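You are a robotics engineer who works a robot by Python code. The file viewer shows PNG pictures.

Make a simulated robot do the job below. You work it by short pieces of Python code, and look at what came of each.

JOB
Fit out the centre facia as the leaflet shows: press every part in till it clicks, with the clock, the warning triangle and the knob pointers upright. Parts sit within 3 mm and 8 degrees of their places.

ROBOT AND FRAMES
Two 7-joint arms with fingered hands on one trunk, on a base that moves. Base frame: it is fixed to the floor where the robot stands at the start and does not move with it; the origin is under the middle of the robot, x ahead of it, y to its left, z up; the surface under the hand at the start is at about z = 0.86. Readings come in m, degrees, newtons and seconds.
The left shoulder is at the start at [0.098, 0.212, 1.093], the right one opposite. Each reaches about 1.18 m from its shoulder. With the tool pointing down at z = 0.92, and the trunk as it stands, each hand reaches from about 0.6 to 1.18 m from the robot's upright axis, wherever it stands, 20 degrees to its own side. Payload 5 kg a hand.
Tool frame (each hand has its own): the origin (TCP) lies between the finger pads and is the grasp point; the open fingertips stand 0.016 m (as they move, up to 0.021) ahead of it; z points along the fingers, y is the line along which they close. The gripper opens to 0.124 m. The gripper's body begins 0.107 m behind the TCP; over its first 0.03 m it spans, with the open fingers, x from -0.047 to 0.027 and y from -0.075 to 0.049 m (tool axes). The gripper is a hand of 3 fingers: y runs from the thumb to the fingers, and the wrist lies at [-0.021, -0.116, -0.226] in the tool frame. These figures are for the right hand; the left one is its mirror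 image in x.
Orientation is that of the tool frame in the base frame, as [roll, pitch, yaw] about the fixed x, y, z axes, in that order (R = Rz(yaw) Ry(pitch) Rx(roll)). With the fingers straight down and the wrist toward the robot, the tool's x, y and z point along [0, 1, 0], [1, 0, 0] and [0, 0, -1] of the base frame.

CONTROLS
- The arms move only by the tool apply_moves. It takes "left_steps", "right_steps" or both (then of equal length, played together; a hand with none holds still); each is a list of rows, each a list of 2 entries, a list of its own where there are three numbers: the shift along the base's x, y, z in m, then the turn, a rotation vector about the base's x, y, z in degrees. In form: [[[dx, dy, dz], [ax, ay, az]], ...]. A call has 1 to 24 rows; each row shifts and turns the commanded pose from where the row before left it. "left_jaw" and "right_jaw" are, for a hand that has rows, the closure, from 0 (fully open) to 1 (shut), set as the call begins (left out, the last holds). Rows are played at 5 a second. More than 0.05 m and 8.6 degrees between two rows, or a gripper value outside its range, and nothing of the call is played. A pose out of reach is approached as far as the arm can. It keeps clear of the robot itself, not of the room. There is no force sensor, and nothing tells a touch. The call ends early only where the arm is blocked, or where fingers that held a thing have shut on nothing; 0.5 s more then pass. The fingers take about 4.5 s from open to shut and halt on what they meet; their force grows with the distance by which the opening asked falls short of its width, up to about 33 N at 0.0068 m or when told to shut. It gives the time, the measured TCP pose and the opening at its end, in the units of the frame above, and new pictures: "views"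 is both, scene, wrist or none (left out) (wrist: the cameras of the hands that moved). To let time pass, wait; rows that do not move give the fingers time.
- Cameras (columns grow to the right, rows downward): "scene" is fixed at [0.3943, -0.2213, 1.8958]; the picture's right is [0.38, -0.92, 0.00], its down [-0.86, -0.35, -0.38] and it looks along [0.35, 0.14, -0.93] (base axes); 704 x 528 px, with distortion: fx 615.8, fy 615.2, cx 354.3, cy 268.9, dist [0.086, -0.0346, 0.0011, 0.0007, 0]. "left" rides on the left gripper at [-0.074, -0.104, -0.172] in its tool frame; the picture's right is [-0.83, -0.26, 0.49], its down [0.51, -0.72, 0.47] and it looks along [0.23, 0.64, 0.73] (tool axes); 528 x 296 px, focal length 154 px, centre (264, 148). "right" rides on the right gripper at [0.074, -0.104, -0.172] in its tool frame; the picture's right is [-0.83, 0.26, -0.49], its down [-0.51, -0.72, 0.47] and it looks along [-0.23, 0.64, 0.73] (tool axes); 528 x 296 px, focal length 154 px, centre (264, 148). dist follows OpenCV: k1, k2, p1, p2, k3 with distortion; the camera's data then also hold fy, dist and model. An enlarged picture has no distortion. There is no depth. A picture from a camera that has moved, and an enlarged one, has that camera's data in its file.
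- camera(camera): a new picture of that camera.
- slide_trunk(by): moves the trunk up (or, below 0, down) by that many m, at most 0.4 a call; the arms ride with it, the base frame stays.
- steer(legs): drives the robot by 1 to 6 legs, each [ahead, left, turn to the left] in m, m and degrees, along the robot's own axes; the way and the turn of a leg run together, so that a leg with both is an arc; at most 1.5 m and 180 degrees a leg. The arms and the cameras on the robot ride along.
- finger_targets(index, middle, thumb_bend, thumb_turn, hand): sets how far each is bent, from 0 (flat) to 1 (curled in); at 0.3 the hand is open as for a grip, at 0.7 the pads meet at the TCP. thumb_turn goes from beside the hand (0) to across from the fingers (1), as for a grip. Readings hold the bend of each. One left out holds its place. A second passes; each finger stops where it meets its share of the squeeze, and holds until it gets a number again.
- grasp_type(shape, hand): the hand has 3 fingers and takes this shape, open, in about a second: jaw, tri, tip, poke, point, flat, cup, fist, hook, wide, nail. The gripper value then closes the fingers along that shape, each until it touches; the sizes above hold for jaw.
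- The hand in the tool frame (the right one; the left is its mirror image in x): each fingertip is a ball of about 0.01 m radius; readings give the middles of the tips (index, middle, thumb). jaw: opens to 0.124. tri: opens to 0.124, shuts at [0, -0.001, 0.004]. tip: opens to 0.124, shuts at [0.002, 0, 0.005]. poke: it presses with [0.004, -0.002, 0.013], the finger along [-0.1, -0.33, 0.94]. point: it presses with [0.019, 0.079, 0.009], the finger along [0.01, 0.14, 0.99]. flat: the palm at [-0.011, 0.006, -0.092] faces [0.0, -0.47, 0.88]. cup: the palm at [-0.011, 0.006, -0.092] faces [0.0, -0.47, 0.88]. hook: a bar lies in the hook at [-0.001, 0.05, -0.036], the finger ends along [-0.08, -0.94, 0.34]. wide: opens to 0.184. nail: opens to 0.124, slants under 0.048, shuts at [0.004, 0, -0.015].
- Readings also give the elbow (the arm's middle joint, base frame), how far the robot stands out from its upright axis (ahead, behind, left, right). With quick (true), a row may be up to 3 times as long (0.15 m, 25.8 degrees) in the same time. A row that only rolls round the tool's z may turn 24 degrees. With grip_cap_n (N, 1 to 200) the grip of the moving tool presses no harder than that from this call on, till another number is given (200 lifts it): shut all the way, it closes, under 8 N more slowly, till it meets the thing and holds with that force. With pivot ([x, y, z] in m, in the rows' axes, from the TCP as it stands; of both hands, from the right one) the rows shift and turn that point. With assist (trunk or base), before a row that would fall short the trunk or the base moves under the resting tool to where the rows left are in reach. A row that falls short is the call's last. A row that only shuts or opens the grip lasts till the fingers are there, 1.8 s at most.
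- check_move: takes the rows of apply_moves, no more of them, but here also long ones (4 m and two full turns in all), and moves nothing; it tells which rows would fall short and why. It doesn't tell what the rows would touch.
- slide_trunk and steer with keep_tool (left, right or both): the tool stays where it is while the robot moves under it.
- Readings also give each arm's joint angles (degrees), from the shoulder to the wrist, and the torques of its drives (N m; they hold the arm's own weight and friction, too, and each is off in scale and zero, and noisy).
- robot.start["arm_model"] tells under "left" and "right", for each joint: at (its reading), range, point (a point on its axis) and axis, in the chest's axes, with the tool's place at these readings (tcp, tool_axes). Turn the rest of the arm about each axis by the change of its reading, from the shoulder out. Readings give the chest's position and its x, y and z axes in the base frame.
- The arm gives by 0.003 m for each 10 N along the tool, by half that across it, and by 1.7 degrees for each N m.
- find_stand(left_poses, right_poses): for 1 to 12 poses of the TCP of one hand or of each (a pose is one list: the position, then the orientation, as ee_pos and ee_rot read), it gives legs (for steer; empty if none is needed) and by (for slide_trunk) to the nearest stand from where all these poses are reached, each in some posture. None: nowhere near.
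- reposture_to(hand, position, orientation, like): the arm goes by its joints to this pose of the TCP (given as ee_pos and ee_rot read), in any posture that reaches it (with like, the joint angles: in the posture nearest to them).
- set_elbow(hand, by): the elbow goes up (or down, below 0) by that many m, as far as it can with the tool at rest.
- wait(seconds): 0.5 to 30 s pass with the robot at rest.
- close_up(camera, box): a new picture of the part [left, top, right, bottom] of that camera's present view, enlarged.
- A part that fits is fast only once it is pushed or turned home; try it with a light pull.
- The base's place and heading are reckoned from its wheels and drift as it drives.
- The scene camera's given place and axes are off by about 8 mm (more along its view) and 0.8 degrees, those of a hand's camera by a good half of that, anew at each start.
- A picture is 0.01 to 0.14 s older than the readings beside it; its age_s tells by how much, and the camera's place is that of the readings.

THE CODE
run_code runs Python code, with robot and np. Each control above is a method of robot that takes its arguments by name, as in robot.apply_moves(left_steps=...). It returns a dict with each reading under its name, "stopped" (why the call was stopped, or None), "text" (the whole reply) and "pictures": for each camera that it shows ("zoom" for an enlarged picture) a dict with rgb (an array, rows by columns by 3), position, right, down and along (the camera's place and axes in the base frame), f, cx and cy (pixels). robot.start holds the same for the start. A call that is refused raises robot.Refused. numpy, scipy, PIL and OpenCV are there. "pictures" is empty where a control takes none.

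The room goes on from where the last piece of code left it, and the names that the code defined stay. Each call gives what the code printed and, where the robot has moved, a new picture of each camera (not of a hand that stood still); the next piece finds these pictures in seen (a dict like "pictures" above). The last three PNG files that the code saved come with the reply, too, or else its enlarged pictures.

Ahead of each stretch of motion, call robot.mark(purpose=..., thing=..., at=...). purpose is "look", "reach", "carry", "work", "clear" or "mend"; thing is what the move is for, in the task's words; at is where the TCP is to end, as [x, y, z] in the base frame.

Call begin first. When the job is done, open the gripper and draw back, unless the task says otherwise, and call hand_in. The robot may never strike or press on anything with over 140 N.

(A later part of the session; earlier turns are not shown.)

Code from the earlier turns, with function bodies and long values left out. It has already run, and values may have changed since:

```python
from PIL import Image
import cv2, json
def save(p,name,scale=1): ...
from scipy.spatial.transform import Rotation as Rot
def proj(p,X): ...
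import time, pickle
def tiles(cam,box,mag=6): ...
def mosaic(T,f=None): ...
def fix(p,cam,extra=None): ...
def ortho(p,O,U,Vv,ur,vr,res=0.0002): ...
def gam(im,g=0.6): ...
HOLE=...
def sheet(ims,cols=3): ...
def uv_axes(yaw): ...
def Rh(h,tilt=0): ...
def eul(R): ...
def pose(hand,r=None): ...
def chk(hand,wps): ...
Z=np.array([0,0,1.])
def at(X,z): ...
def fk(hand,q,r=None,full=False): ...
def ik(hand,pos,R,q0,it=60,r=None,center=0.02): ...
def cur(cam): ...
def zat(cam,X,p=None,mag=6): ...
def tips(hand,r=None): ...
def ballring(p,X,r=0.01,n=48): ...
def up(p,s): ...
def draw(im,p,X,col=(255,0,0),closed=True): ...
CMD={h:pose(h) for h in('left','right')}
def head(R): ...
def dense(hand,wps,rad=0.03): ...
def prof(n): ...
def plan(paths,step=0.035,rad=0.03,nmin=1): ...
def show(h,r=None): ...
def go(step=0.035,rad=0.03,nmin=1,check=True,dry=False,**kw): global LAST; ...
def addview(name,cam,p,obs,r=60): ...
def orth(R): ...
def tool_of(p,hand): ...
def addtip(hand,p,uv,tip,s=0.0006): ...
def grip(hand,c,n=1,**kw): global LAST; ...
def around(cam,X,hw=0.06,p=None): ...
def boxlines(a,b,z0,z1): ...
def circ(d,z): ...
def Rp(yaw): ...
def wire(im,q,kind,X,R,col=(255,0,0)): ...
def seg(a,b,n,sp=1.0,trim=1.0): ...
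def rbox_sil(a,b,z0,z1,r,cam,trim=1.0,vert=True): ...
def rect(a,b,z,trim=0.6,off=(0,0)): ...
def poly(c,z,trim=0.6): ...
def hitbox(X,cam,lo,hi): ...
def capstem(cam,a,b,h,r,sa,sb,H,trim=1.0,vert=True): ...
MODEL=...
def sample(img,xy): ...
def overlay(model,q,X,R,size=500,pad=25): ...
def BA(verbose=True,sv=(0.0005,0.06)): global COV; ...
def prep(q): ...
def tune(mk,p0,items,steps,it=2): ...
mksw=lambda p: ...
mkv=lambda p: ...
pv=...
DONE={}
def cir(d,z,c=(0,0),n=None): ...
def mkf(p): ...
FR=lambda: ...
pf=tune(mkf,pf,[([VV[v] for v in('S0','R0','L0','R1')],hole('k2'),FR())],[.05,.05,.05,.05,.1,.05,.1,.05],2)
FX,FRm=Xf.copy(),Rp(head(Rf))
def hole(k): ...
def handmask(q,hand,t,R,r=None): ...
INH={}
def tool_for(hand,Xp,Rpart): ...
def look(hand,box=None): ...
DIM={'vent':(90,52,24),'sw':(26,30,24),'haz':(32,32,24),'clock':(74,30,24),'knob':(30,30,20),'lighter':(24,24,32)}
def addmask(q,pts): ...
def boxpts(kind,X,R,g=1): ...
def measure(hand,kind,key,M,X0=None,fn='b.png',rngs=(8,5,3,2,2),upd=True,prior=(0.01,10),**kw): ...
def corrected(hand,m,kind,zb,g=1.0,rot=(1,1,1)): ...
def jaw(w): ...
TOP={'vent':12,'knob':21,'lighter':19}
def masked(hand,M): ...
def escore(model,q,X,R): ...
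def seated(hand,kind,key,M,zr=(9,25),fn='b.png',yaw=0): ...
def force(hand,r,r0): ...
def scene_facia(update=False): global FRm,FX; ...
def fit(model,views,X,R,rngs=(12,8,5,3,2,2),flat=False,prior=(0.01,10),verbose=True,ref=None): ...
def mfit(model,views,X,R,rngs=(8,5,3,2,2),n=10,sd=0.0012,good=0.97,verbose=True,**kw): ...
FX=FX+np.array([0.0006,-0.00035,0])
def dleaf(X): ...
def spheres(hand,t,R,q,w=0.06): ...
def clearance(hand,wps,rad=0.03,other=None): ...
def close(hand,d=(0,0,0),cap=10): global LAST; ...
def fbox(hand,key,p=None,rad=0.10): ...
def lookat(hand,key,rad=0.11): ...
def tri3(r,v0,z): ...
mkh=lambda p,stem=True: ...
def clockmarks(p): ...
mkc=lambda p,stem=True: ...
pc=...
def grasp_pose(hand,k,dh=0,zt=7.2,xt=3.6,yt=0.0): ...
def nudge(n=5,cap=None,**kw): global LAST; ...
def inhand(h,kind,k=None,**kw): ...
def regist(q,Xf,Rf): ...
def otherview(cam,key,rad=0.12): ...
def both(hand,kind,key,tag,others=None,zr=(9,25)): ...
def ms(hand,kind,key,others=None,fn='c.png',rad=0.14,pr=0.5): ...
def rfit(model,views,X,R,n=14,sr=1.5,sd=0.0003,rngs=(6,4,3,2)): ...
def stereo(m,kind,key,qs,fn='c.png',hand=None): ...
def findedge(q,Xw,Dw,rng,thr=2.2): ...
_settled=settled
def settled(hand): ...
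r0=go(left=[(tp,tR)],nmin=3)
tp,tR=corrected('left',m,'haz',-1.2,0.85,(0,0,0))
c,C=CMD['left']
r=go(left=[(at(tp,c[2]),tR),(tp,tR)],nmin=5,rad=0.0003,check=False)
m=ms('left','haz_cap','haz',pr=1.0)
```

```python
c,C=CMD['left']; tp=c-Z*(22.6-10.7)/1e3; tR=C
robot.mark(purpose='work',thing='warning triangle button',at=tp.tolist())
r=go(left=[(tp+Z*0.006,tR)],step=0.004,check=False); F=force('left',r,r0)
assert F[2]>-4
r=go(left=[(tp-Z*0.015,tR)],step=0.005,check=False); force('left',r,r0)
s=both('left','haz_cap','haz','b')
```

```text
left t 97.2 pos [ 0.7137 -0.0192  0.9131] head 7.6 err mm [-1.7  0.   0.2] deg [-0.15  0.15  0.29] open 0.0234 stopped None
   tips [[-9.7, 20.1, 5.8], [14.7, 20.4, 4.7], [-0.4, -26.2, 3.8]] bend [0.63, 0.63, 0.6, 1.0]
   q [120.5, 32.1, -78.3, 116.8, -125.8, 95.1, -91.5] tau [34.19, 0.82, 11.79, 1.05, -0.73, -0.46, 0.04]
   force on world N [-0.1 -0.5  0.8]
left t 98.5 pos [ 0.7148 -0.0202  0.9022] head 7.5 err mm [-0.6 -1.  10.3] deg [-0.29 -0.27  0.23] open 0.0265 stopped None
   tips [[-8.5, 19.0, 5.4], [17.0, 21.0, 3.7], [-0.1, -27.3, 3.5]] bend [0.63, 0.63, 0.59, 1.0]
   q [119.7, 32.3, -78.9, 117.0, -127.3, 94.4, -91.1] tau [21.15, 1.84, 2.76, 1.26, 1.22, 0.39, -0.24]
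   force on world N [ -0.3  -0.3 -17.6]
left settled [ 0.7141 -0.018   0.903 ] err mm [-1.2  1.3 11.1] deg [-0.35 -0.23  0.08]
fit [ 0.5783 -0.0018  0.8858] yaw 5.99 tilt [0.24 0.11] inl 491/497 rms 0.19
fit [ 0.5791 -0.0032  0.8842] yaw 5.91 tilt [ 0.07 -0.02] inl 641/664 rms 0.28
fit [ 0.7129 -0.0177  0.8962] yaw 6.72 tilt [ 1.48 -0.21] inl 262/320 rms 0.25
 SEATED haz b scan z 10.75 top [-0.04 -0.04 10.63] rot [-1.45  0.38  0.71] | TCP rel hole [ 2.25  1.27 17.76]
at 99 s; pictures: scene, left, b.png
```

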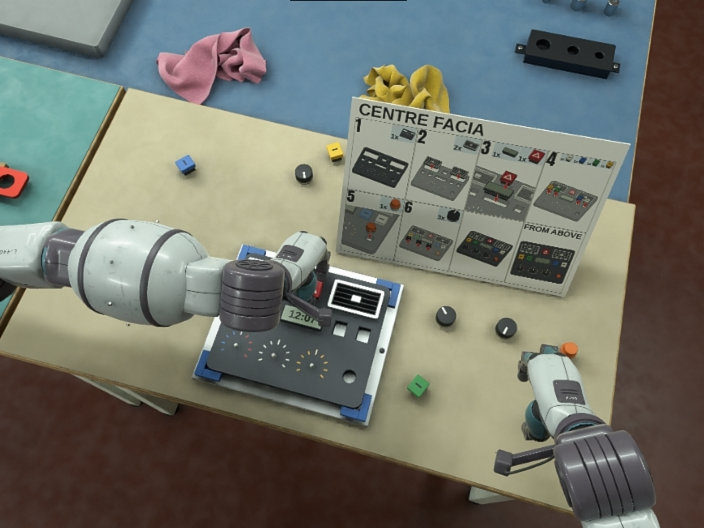

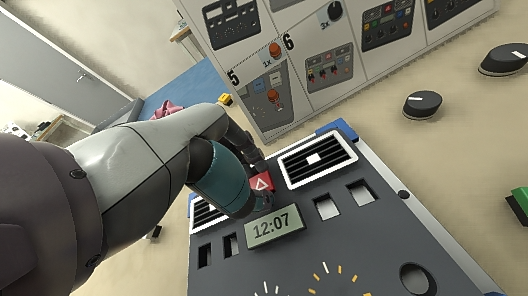

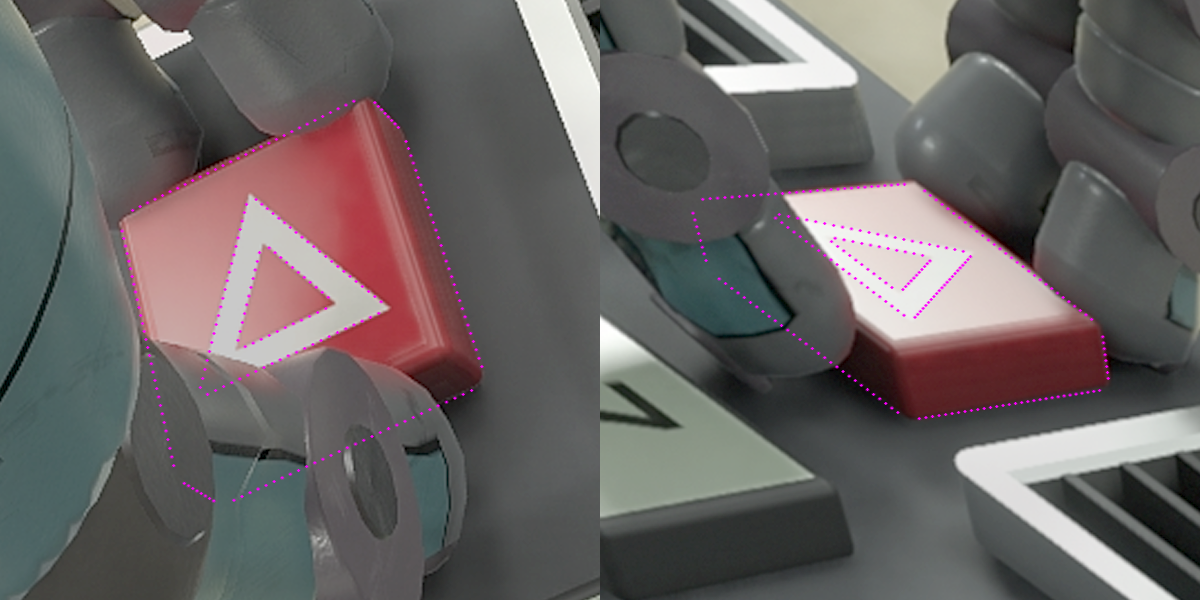

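```python
c,C=CMD['left']
robot.mark(purpose='work',thing='warning triangle button',at=at(c,0.9075).tolist())
r=go(left=[(at(c,0.9075),C)],step=0.005,check=False); force('left',r,r0)
s=both('left','haz_cap','haz','b')
```

```text
left t 99.7 pos [ 0.7139 -0.0195  0.9056] head 7.6 err mm [-1.5 -0.3 -1.9] deg [-0.15  0.15  0.29] open 0.0238 stopped None
   tips [[-8.5, 19.0, 5.4], [16.1, 21.7, 5.1], [-0.2, -27.7, 3.8]] bend [0.63, 0.63, 0.6, 1.0]
   q [120.1, 32.1, -78.6, 116.8, -126.4, 94.8, -91.3] tau [33.39, 0.24, 12.08, 2.13, -0.7, -0.44, 0.04]
   force on world N [-1.1 -0.7  1.2]
left settled [ 0.7143 -0.0182  0.9057] err mm [-1.1  1.  -1.8] deg [-0.13  0.32  0.15]
fit [ 0.5784 -0.0021  0.8864] yaw 6.05 tilt [0.19 0.  ] inl 572/576 rms 0.21
fit [ 0.5796 -0.0041  0.8848] yaw 5.92 tilt [0.07 0.08] inl 665/703 rms 0.28
fit [ 0.7129 -0.0177  0.8962] yaw 6.73 tilt [ 1.56 -0.02] inl 256/314 rms 0.25
 SEATED haz b scan z 10.75 top [-0.02 -0.02 10.66] rot [-1.55  0.19  0.72] | TCP rel hole [ 2.28  1.42 19.76]
at 100 s; pictures: scene, b.png
```

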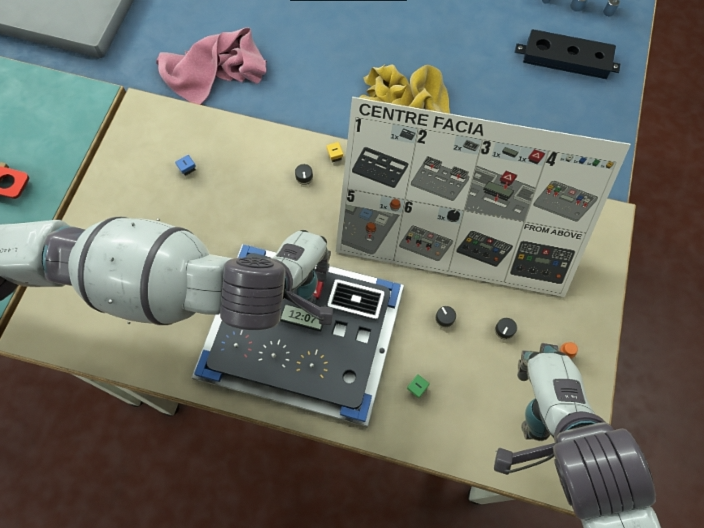

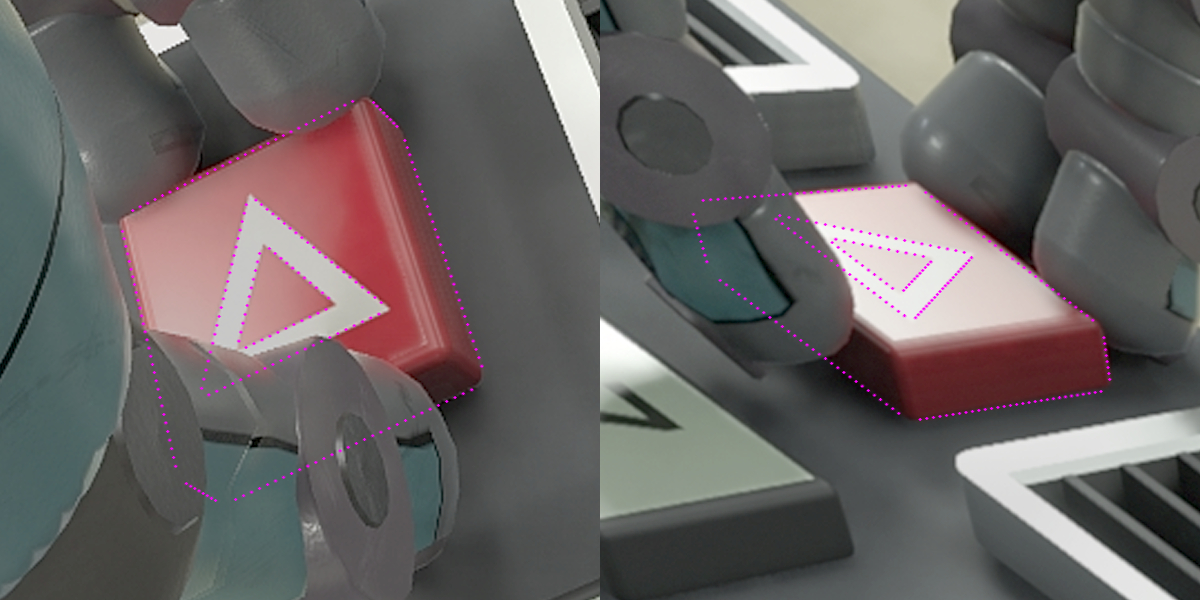

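```python
r=go(left=[(at(c,0.9097),C)],nmin=2,check=False); force('left',r,r0)
s=both('left','haz_cap','haz','b')
```

```text
left t 100.5 pos [ 0.7136 -0.0201  0.9121] head 7.4 err mm [-1.8 -0.9  2.4] deg [-0.22 -0.06  0.11] open 0.0223 stopped None
   tips [[-8.1, 14.0, 3.9], [15.0, 19.5, 4.1], [-0.8, -18.0, 1.8]] bend [0.69, 0.64, 0.62, 1.0]
   q [120.4, 32.1, -78.4, 116.9, -126.2, 95.0, -91.3] tau [31.65, 1.0, 10.76, 3.05, -0.06, -0.31, -0.03]
   force on world N [-2.8 -0.3 -0.8]
left settled [ 0.7138 -0.0195  0.9105] err mm [-1.6 -0.2  0.8] deg [-0.27  0.08  0.12]
fit [ 0.5781 -0.0029  0.8855] yaw 5.96 tilt [0.16 0.06] inl 581/585 rms 0.20
fit [ 0.5793 -0.0042  0.8847] yaw 5.86 tilt [0.07 0.07] inl 668/715 rms 0.29
fit [ 0.7131 -0.0176  0.8963] yaw 6.51 tilt [1.83 0.15] inl 186/250 rms 0.30
 SEATED haz b scan z 10.75 top [-0.1   0.17 10.75] rot [-1.83  0.05  0.51] | TCP rel hole [ 2.59  1.15 25.33]
at 101 s; pictures: scene, left, b.png
```

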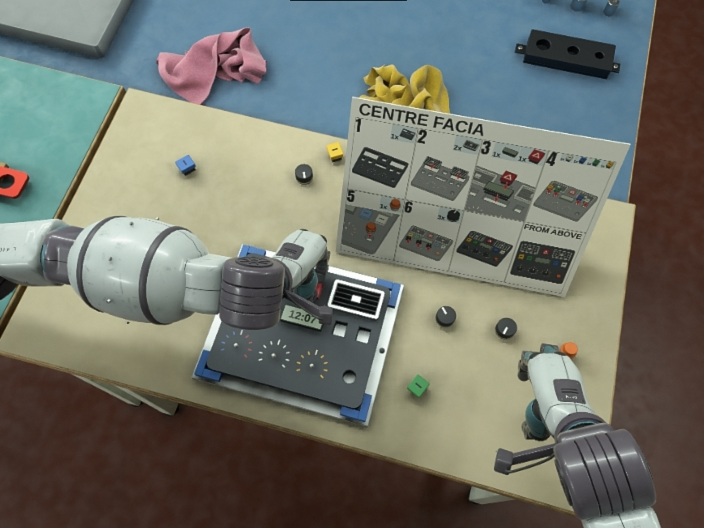

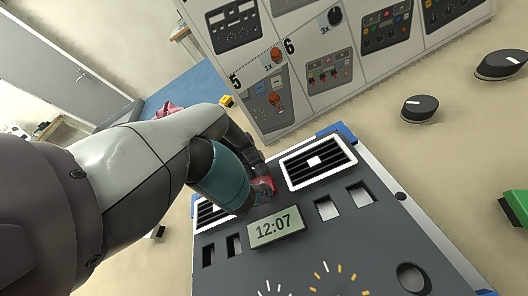

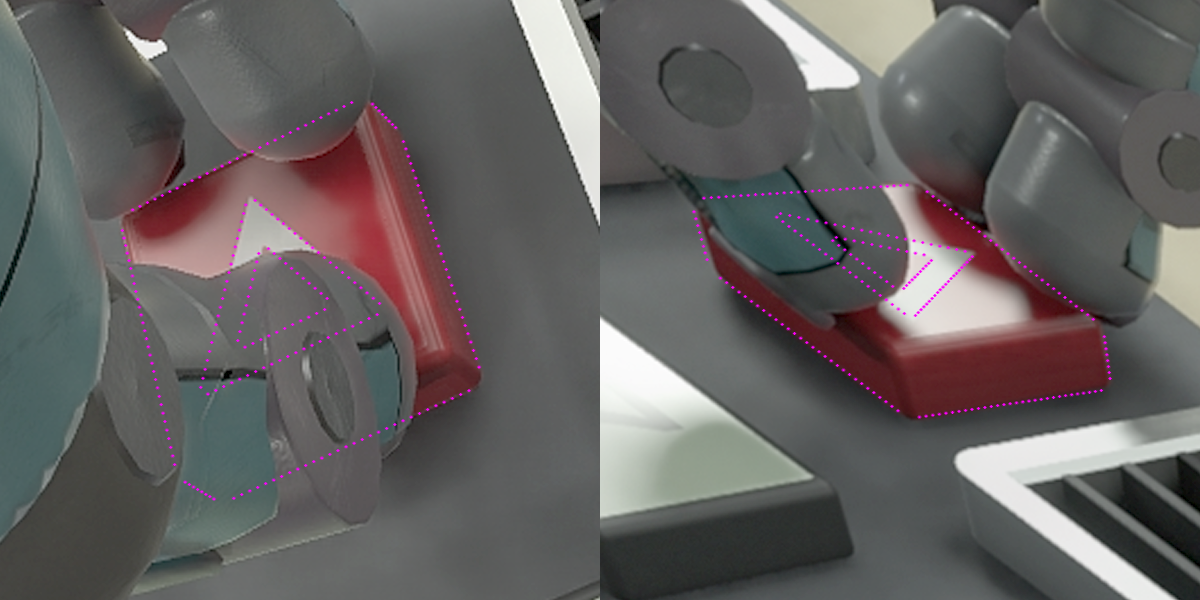

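```python
c,C=CMD['left']; Rg=Rh(6.0); G=hole('ventL')+Z*0.0195-Rg[:,0]*0.002+Rg[:,1]*0.0005
robot.mark(purpose='clear',thing='warning triangle button',at=at(c,0.93).tolist())
grip('left',jaw(0.030))
robot.mark(purpose='reach',thing='second air vent',at=G.tolist())
r0=go(left=[(at(c,0.932),C),(at(G,0.932),Rg),(G,Rg)],step=0.017,rad=0.012,left_jaw=jaw(0.058))
s=both('left','haz_cap','haz','a')
DONE['haz']='haz'
s=both('left','vent_cap','ventL','b',others=[])
```

```text
left t 101.9 pos [ 0.7135 -0.0194  0.9087] head 7.5 err mm [-1.9 -0.2 -1. ] deg [-0.05  0.17  0.19] open 0.0306 stopped None
   tips [[-8.4, 25.5, 5.1], [16.2, 24.9, 5.7], [-0.4, -26.8, 3.6]] bend [0.6, 0.6, 0.6, 1.0]
   q [120.3, 32.1, -78.5, 117.0, -126.2, 95.0, -91.3] tau [33.58, 1.34, 11.53, 1.44, -0.66, -0.3, 0.1]
left t 104.3 pos [0.705  0.0616 0.9044] head 5.8 err mm [-0.2  1.7 -0.6] deg [-0.18 -0.22 -0.2 ] open 0.0579 stopped None
   tips [[-8.9, 39.7, 4.7], [15.4, 39.0, 4.9], [0.5, -41.2, 3.5]] bend [0.51, 0.51, 0.51, 1.0]
   q [120.5, 40.6, -79.1, 121.9, -126.7, 94.6, -97.6] tau [31.0, 2.18, 10.85, 1.38, -0.87, -0.29, 0.13]
left settled [0.7046 0.0611 0.9031] err mm [-0.7  1.2 -2. ] deg [-0.15 -0.05 -0.33]
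fit [ 0.5779 -0.0019  0.8813] yaw 5.80 tilt [-2.74 -0.16] inl 418/565 rms 0.34
fit [ 0.5793 -0.0042  0.8848] yaw 5.86 tilt [0.08 0.08] inl 675/733 rms 0.29
fit [ 0.7121 -0.0181  0.8969] yaw 5.91 tilt [0.07 1.75] inl 243/347 rms 0.43
 SEATED haz a scan z 10.5 top [ 0.28 -0.85 11.32] rot [-0.25 -1.73 -0.09] | TCP rel hole [-77.88   1.3   15.46]
left settled [0.7046 0.0611 0.9031] err mm [-0.7  1.2 -2. ] deg [-0.15 -0.05 -0.33]
fit [ 0.5779 -0.0022  0.8853] yaw 5.92 tilt [0.24 0.08] inl 305/308 rms 0.18
fit [0.7045 0.0618 0.8968] yaw 5.99 tilt [-0.58 -0.32] inl 296/298 rms 0.17
 SEATED ventL b scan z 11.25 top [-0.02 -0.01 11.28] rot [ 0.61  0.26 -0.01] | TCP rel hole [ 2.11  0.44 18.37]
at 104 s; pictures: scene, left, a.png, b.png
```

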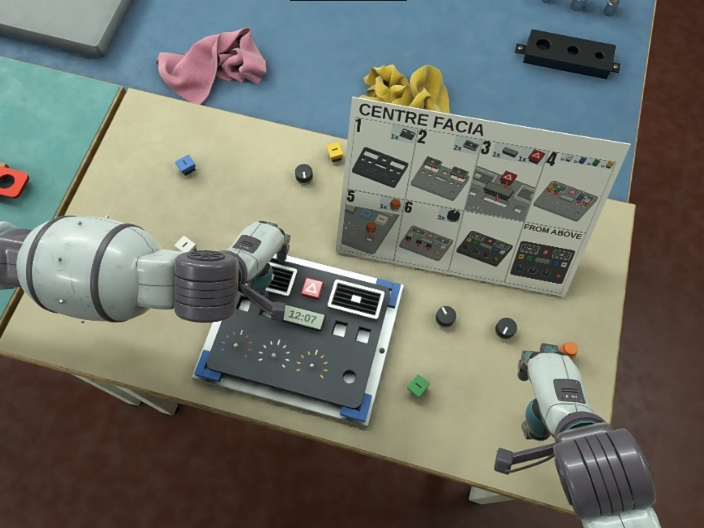

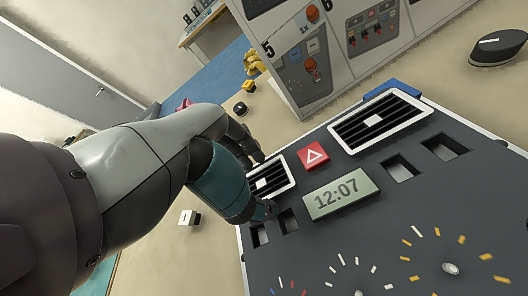

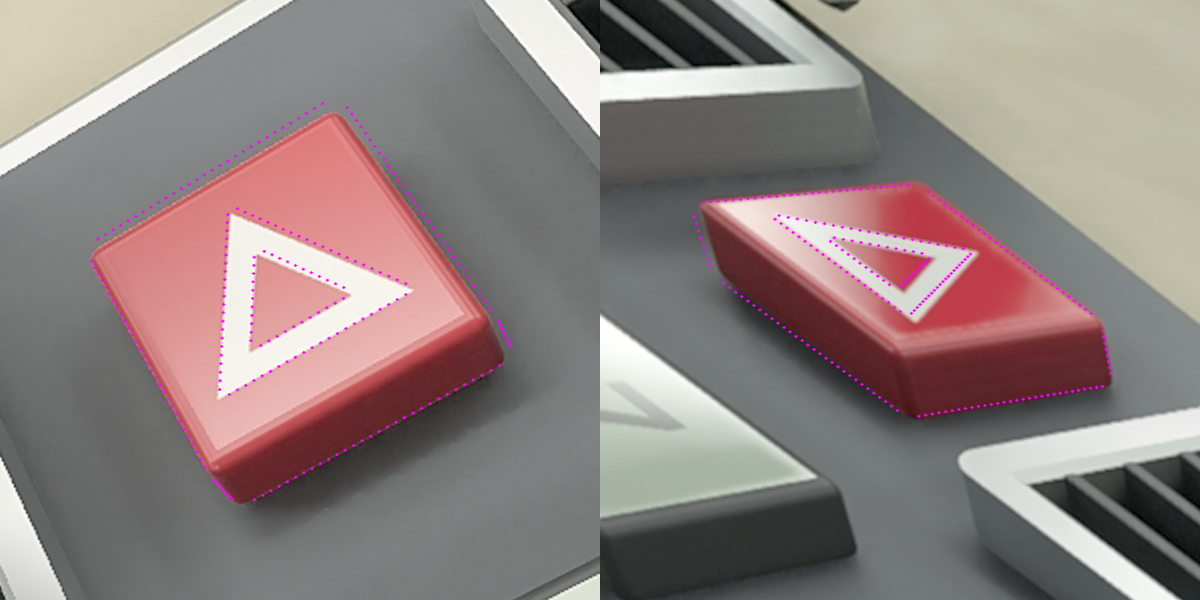

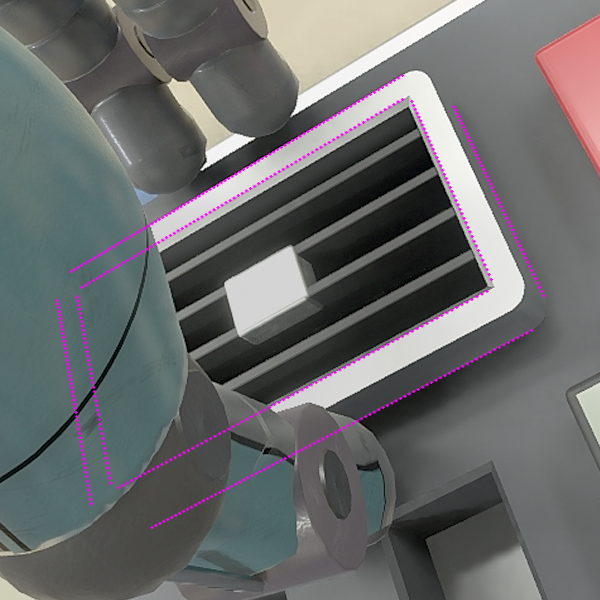

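```python
_base=mkf(pf); _cache={}
def hitv(P,cam,lo,hi):
    d=cam-P
    with np.errstate(divide='ignore',invalid='ignore'):
        t0=(np.array(lo)-P)/d;t1=(np.array(hi)-P)/d
    tn=np.minimum(t0,t1).max(1);tf=np.maximum(t0,t1).min(1); return tf>np.maximum(tn,0)
SKIP=[None]
def facia_model(cam):
    ck=(tuple(np.round(cam/15)),tuple(DONE),SKIP[0])
    if ck not in _cache:
        E=_base(cam); P=np.array([e[0] for e in E]); ok=np.ones(len(E),bool)
        for k,kd in DONE.items():
            a,b,h=DIM[kd]; u,v=HOLE[k]; ok&=~hitv(P,cam,(u-a/2-1.5,v-b/2-1.5,-3),(u+a/2+1.5,v+b/2+1.5,TOP[kd]+1))
        E=[e for e,o in zip(E,ok) if o]
        for k in('ventL','ventR'):
            if k!=SKIP[0]: E+=(rect(pv[6],pv[7],11.2,1.5,HOLE[k])+rect(90,51.85,11.2,4.5,HOLE[k]))[::2]
        if SKIP[0]!='clock': E+=rect(pc[4],pc[5],11.3,1,HOLE['clock'])[::2]
        _cache[ck]=E
    return _cache[ck]
MODEL['facia']=facia_model
def view(cam,key,held=None,rad=0.17,verbose=True):
    p=cur(cam); q=fix(p,cam); g=np.array([[u,v,z] for u in np.linspace(-107,163,28) for v in np.linspace(-48,172,23) for z in(0,38)])
    g=g[np.linalg.norm(g[:,:2]-HOLE[key],axis=1)<np.where(g[:,2]>0,45,rad*1e3)]; P=FX+g@FRm.T/1e3; P=P[(P-q['position'])@q['along']>0.05]; u=proj(q,P)
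    H_,W_=p['rgb'].shape[:2]; u=u[(u[:,0]>-10)&(u[:,0]<W_+10)&(u[:,1]>-10)&(u[:,1]<H_+10)]
    M=mosaic(tiles(cam,[u[:,0].min()-4,u[:,1].min()-4,u[:,0].max()+4,u[:,1].max()+4])); t=R=None
    if cam=='scene': q=fix(M,cam); q['mask']=np.zeros(q['rgb'].shape[:2],np.uint8)
    else: q,t,R=masked(cam,M)
    prep(q); q2=dict(q); q2['mask']=q['mask'].copy()
    addmask(q2,proj(q,hole(key)+np.array([[i*17,j*17,z] for i in(-1,1) for j in(-1,1) for z in(0,held or 11)])@FRm.T/1e3))
    SKIP[0]=key
    Xf,Rf=mfit('facia',[q2],FX,FRm,(9,6,4,3,2),good=0.93,n=8,prior=([.002,.002,.00002],[.003,.003,1]) if cam=='scene' else (0.001,0.1),verbose=verbose)
    k=regist(q,Xf,Rf)
    if t is not None: A=FRm@Rf.T; k['tool']=(FX+A@(t-Xf),A@R)
    return k
def report(X,Q,kind,key,qs,tag):
    H=hole(key); top=FRm.T@(X-H)*1e3; bot=FRm.T@(X-Q[:,2]*DIM[kind][2]/1e3-H)*1e3; rv=np.degrees(Rot.from_matrix(FRm.T@Q).as_rotvec())
    o=dict(top=top,bot=bot,rv=rv,X=X,Q=Q,qs=qs); s=''
    if 'tool' in qs[0]:
        t,R=qs[0]['tool']; o.update(t=t,R=R,tcp=FRm.T@(t-H)*1e3); s='| in tool %s TCP rel %s'%((R.T@(X-t)*1e3).round(2),o['tcp'].round(2))
    print(' ==',key,'top',top.round(2),'bottom',bot.round(2),'rot',rv.round(2),s)
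    if tag: Image.fromarray(sheet([overlay(kind,k,X,Q,600,45) for k in qs],len(qs))).save(tag+'.png')
    return o
def inhole(cams,kind,key,tag='b',zr=(9,25)):
    if cams[0]!='scene': settled(cams[0])
    qs=[view(c,key) for c in cams]; H=hole(key); zs=np.arange(zr[0],zr[1],0.25)
    sc=np.array([sum(escore(kind,k,H+Z*z/1e3,FRm) for k in qs) for z in zs])
    X,Q=mfit(kind,qs,H+Z*zs[sc.argmax()]/1e3,FRm,(5,3,2),n=5,sd=0.0004,good=0.93,prior=(0.002,1))
    return report(X,Q,kind,key,qs,tag)
def held(cams,kind,key,tag='c',sr=1.0,n=10):
    hand=cams[0]; settled(hand); qs=[view(c,key,36) for c in cams]; t,R=qs[0]['tool']; x,Q=INH[hand]
    X,Q=rfit(kind,qs,t+R@x,R@Q,n=n,sr=sr); o=report(X,Q,kind,key,qs,tag)
    print('    in-hand change',((R.T@(X-t)-x)*1e3).round(2),np.degrees(Rot.from_matrix(R.T@Q@INH[hand][1].T).as_rotvec()).round(2),'arm err uvz',(FRm.T@(t-CMD[hand][0])*1e3).round(2))
    INH[hand]=(R.T@(X-t),R.T@Q); return o
s=inhole(['left','right','scene'],'haz_cap','haz','a')
```

```text
left settled [0.7046 0.0611 0.9031] err mm [-0.7  1.2 -2. ] deg [-0.15 -0.05 -0.33]
fit [ 0.5779 -0.0022  0.8851] yaw 5.91 tilt [0.14 0.01] inl 1283/1424 rms 0.30
fit [ 0.5792 -0.0043  0.8849] yaw 5.83 tilt [0.08 0.11] inl 1225/1246 rms 0.29
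fit [ 0.5785 -0.0039  0.8856] yaw 5.95 tilt [-0. -0.] inl 1661/1737 rms 0.33
fit [ 0.713  -0.0177  0.8963] yaw 6.20 tilt [0.   0.25] inl 557/675 rms 0.34
 == haz top [-0.01  0.05 10.75] bottom [  0.09   0.04 -13.25] rot [-0.03 -0.25  0.2 ] | in tool [-77.88  -0.11   7.77] TCP rel [-77.91   0.48  18.3 ]
at 104 s; pictures: a.png
```

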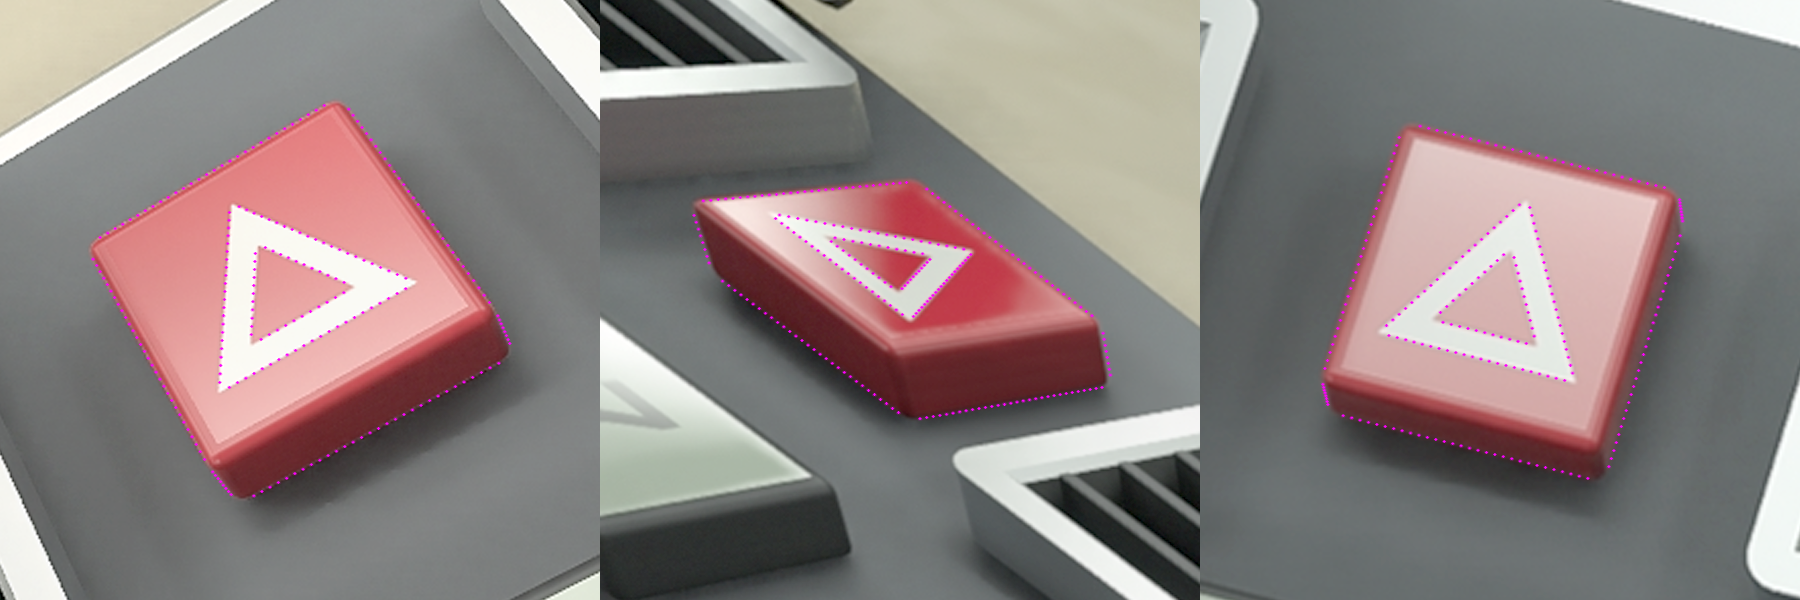

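```python
robot.mark(purpose='work',thing='second air vent',at=(CMD['left'][0]+Z*.0035).tolist())
r1=nudge(left=(0,-0.6,-0.5),left_jaw=1,cap=9,n=5); force('left',r1,r0)
c,C=CMD['left']
r=go(left=[(c+Z*0.003,C)],nmin=3,check=False); force('left',r,r0)
s=inhole(['left'],'vent_cap','ventL')
```

```text
left t 106.3 pos [0.7036 0.0604 0.9054] head 5.8 err mm [-1.1  0.6 -0.1] deg [-0.19 -0.12 -0.2 ] open 0.0447 stopped None
   tips [[-8.7, 31.4, 4.3], [15.7, 31.6, 5.6], [-0.3, -35.7, 3.3]] bend [0.56, 0.56, 0.54, 1.0]
   q [120.5, 40.6, -79.1, 122.0, -126.7, 94.7, -97.5] tau [30.48, 1.25, 11.3, 1.59, -0.72, -0.46, 0.04]
   force on world N [-0.5 -0.8  0. ]
left t 107.3 pos [0.7038 0.0608 0.9069] head 5.8 err mm [-0.9  1.  -1.6] deg [-0.19 -0.12 -0.2 ] open 0.0442 stopped None
   tips [[-8.7, 31.4, 4.3], [15.7, 31.6, 5.6], [-0.3, -35.7, 3.3]] bend [0.56, 0.56, 0.54, 1.0]
   q [120.6, 40.6, -79.0, 122.1, -126.5, 94.8, -97.5] tau [32.57, 0.93, 12.7, 1.01, -1.04, -0.48, 0.13]
   force on world N [-0.2 -0.7  2.7]
left settled [0.7049 0.0603 0.9063] err mm [ 0.2  0.5 -2.3] deg [-0.28 -0.04 -0.24]
fit [ 0.5791 -0.0033  0.8868] yaw 6.17 tilt [-0.14  0.11] inl 927/1022 rms 0.27
fit [0.7045 0.0618 0.8968] yaw 6.06 tilt [-0.44 -0.25] inl 263/268 rms 0.17
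 == ventL top [-0.01 -0.04 11.28] bottom [ -0.1    0.16 -13.72] rot [0.46 0.21 0.06] | in tool [2.38 0.04 7.95] TCP rel [ 2.34 -0.09 19.23]
at 107 s; pictures: scene, left, b.png
```

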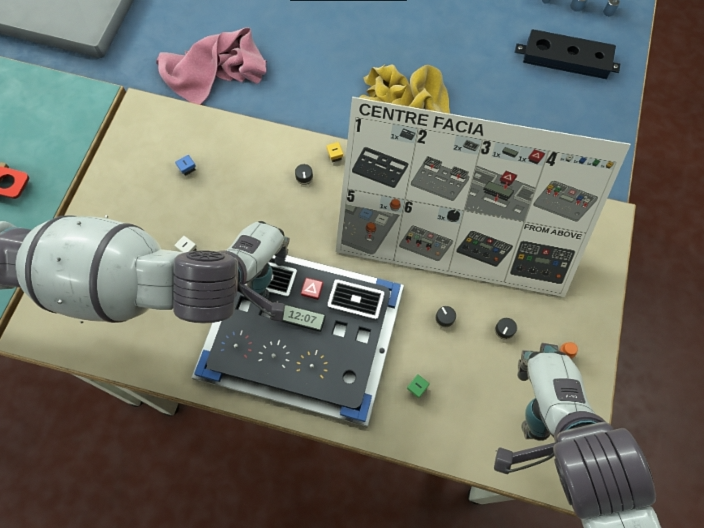

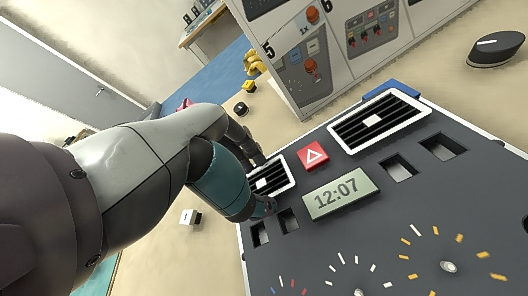

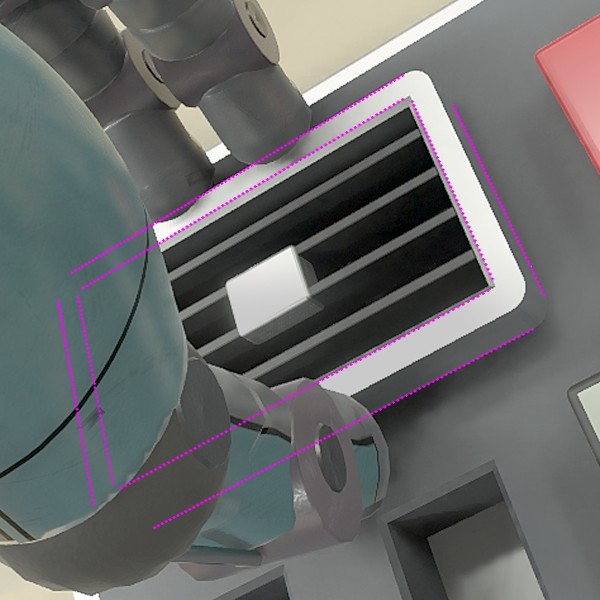

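```python
robot.mark(purpose='clear',thing='second air vent',at=c.tolist())
go(left=[(c,C)],nmin=2,check=False)
grip('left',jaw(0.055))
A=FRm@m['Rf'].T; Xf=m['H']-m['Rf']@np.r_[HOLE['haz'],0]/1e3; t=FX+A@(m['t']-Xf); R=A@m['R']
ims=[]
for xt in(-0.005,-0.012):
    im=gam(ortho(m['qs'][0],t+R[:,0]*xt,R[:,1],-R[:,2],(-.06,.06),(-.04,.03),0.0001)).copy()
    for y in range(-60,61,10): cv2.line(im,((y+60)*10,0),((y+60)*10,700),(0,255,0),1); cv2.putText(im,str(y),((y+60)*10+2,12),0,.45,(255,255,0))
    for z in range(-30,41,10): cv2.line(im,(0,(z+30)*10),(1200,(z+30)*10),(0,255,0),1); cv2.putText(im,str(z),(2,(z+30)*10-2),0,.45,(255,255,0))
    ims.append(im)
Image.fromarray(sheet(ims,1)).save('a.png')
Ms=scene_facia()
```

```text
left t 107.9 pos [0.7044 0.0599 0.9064] head 5.8 err mm [-0.3  0.1  0.9] deg [-0.18 -0.22 -0.2 ] open 0.0442 stopped None
   tips [[-8.7, 31.4, 4.3], [15.7, 31.6, 5.6], [-0.3, -35.7, 3.3]] bend [0.56, 0.56, 0.54, 1.0]
   q [120.5, 40.6, -79.1, 122.0, -126.7, 94.7, -97.5] tau [31.6, 0.6, 10.71, 1.16, -0.62, -0.26, 0.03]
left t 109.3 pos [0.7041 0.0598 0.9065] head 5.8 err mm [-0.6  0.   1. ] deg [-0.18 -0.22 -0.2 ] open 0.0564 stopped None
   tips [[-9.2, 37.7, 4.3], [16.3, 37.7, 4.7], [-0.1, -40.0, 4.2]] bend [0.52, 0.52, 0.52, 1.0]
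   q [120.5, 40.6, -79.1, 122.0, -126.7, 94.7, -97.5] tau [31.2, 0.89, 11.8, 1.18, -0.76, -0.22, 0.07]
fit [ 0.5783 -0.0041  0.8856] yaw 6.00 tilt [-0. -0.] inl 1270/1325 rms 0.35
 facia shift mm [-0.44 -0.34  0.02] yaw -0.00
at 109 s; pictures: scene, left, a.png
```

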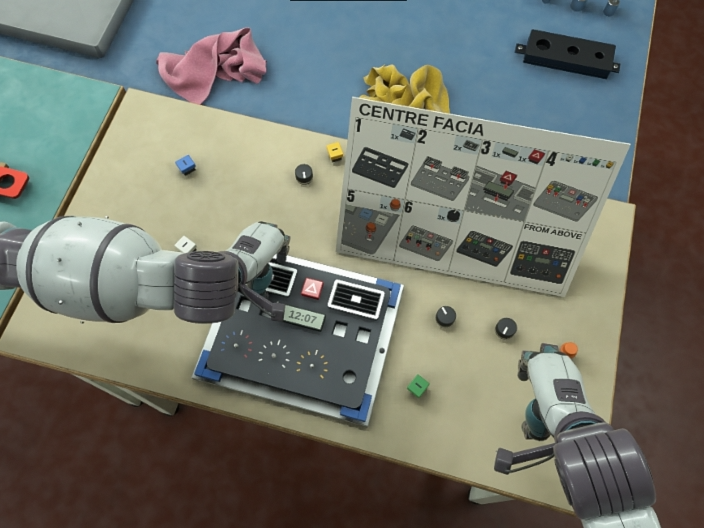

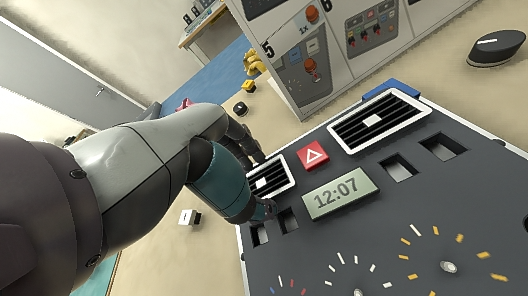

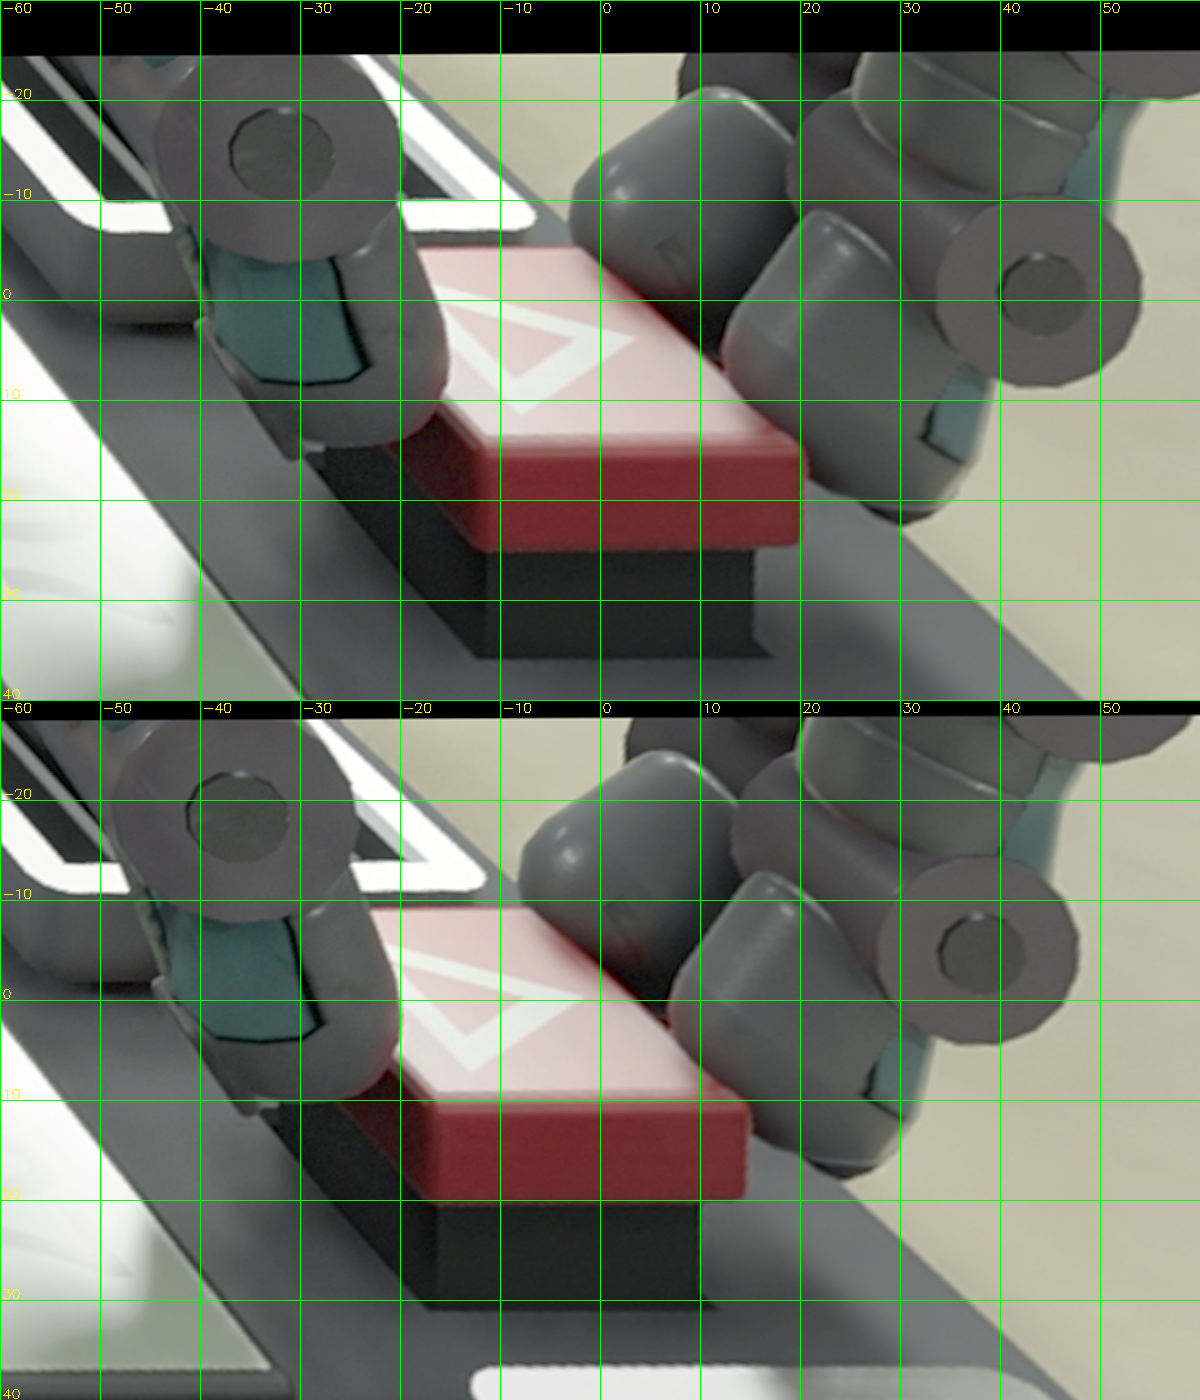

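```python
Ms=scene_facia(True)
GL,RL=grasp_pose('left','white',zt=7.0,yt=0.5)
c,C=CMD['left']; cr,CR=CMD['right']
wl=[(at(c,0.945),C),(at(GL,0.935),RL)]
clearance('left',wl)
robot.mark(purpose='reach',thing='white switch (left hand), green switch (right hand)',at=at(GL,0.935).tolist())
LAST=robot.grasp_type(shape='nail',hand='right'); show('right')
go(left=wl,right=[(cr,CR)],left_jaw=jaw(0.046),right_jaw=jaw(0.038),step=0.033)
settled('right')
Mr=look('right',[215,125,320,240])[0]; save(up(Mr,1.5),'a.png')
Zs=mosaic(tiles('scene',[490,330,607,450])); Image.fromarray(gam(Zs['rgb'])).save('b.png')
```

```text
fit [ 0.5783 -0.0041  0.8856] yaw 6.00 tilt [-0. -0.] inl 1268/1324 rms 0.35
 facia shift mm [-0.44 -0.34  0.02] yaw -0.00
clearance leaflet (np.float64(0.091), 0, 0) other arm (np.float64(0.289), (9, 9), 41) end q [ 145.   43. -106.  112. -102.  111.  -43.] e 0.0000
right t 110.2 pos [ 0.6408 -0.4073  0.9689] head 13.8 err mm [ 0.8  2.7 -1.1] deg [-0.03 -0.32 -0.2 ] open 0.1101 stopped None
   tips [[0.4, 71.8, 2.9], [-13.0, -5.7, -51.6], [0.2, -72.1, 2.1]] bend [0.31, 0.91, 0.34, 0.97]
   q [102.0, 85.2, -51.4, 122.3, -98.6, 69.3, -155.6] tau [15.57, 16.12, 17.3, -1.65, -0.54, -0.89, 0.44]
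left t 113.9 pos [0.7116 0.2332 0.9358] head 73.4 err mm [-1.8  2.2  0.8] deg [ 0.07 -0.12 -0.06] open 0.0475 stopped None
   tips [[-8.9, 32.8, 5.1], [16.0, 32.9, 3.6], [0.3, -35.1, 3.0]] bend [0.55, 0.55, 0.54, 1.0]
   q [148.4, 43.0, -109.2, 112.7, -100.7, 108.8, -42.9] tau [30.53, -4.46, 9.36, -1.74, -0.55, 0.66, 0.12]
right t 113.9 pos [ 0.6397 -0.4075  0.9679] head 13.8 err mm [-0.3  2.5 -2.1] deg [-0.03 -0.32 -0.2 ] open 0.0397 stopped None
   tips [[4.8, 28.9, -14.3], [-13.0, -4.4, -56.8], [3.2, -31.2, -16.8]] bend [0.69, 0.93, 0.5, 1.0]
   q [105.4, 85.3, -54.7, 122.3, -98.3, 69.2, -155.6] tau [15.96, 12.72, 17.39, -1.74, -0.46, -0.98, 0.35]
right settled [ 0.6393 -0.4078  0.9701] err mm [-0.7  2.2  0.1] deg [-0.02 -0.19 -0.24]
at 114 s; pictures: scene, right, left, a.png, b.png
```

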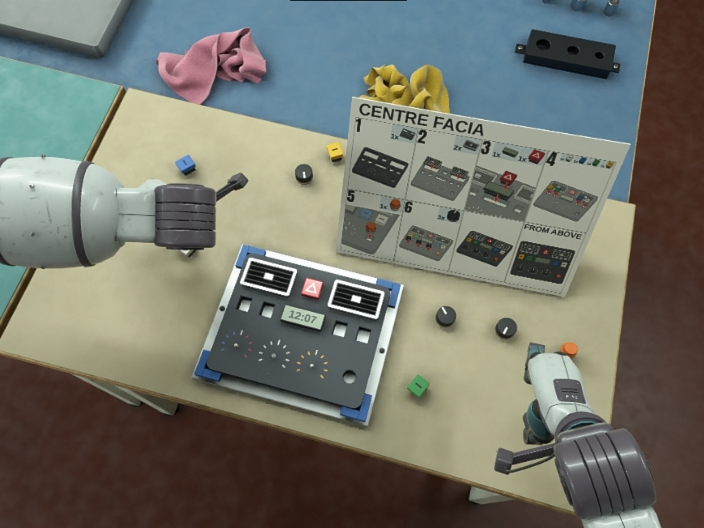

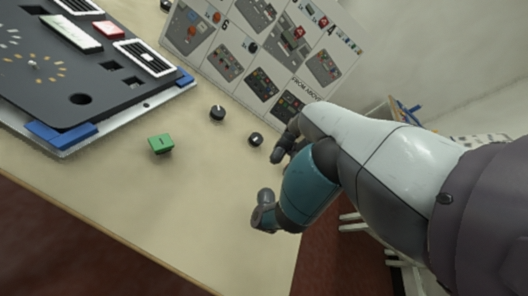

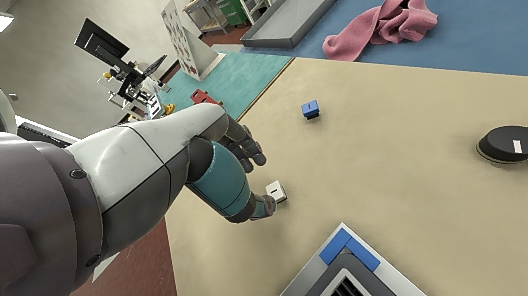

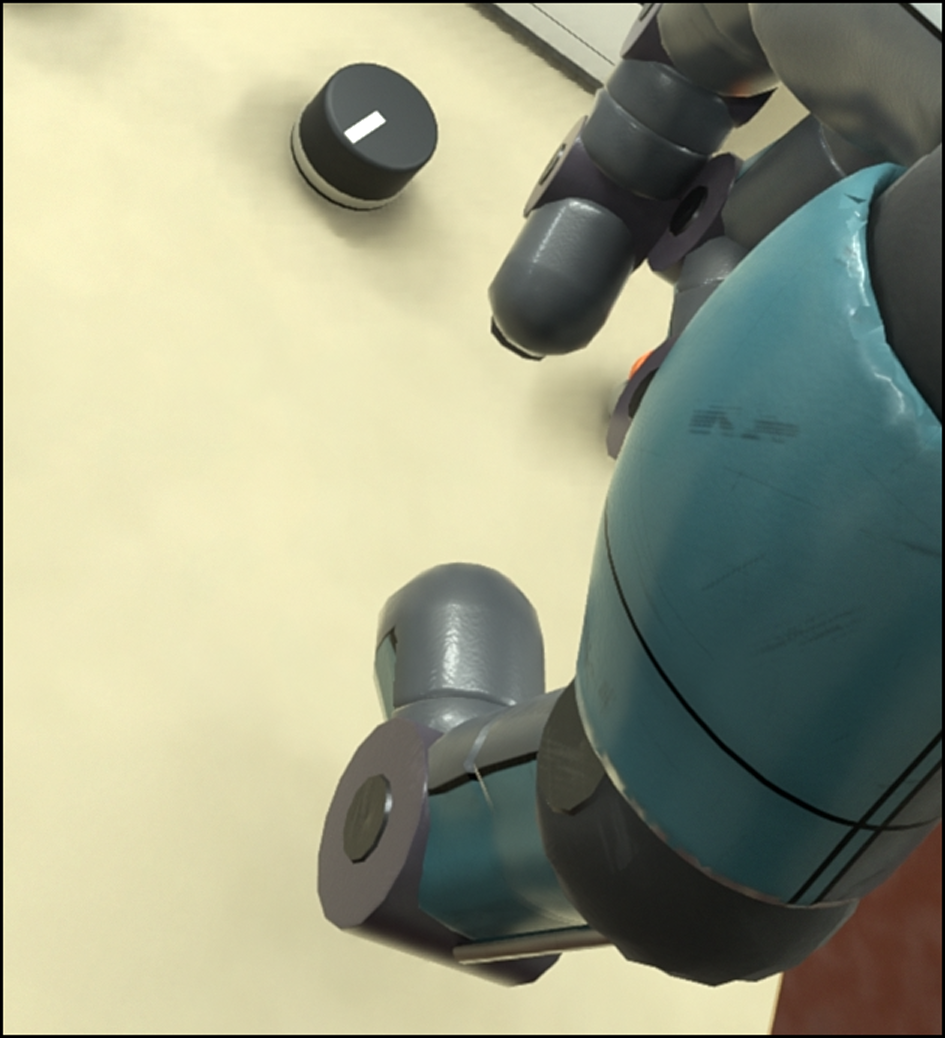

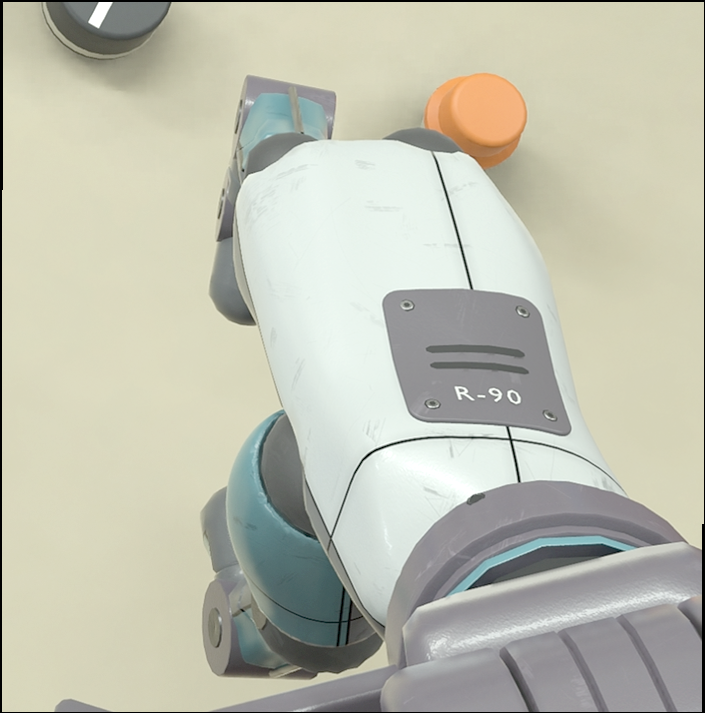

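```python
robot.mark(purpose='reach',thing='white switch',at=GL.tolist())
go(left=[(GL+np.array([0.0008,-0.0008,0]),RL)],step=0.016)
m=inhand('left','sw','white')
```

```text
left t 115.2 pos [0.712  0.2313 0.8918] head 73.3 err mm [-2.2  1.1  1. ] deg [ 0.06  0.19 -0.16] open 0.0475 stopped None
   tips [[-8.9, 32.8, 5.1], [16.0, 32.9, 3.6], [0.3, -35.1, 3.0]] bend [0.55, 0.55, 0.54, 1.0]
   q [148.0, 41.5, -114.7, 113.1, -101.8, 103.9, -40.1] tau [32.31, -2.03, 11.19, -1.12, -0.51, 0.58, -0.09]
left settled [0.712  0.2303 0.8908] err mm [-2.2  0.2 -0.1] deg [ 0.05  0.06 -0.25]
fit [0.7083 0.2346 0.883 ] yaw 73.43 tilt [-0.07 -0.21] inl 162/163 rms 0.14
 in tool [4.81 2.96 7.74] slip [ 1.92  4.02 -1.33]
at 115 s; pictures: scene, left, left.png
```

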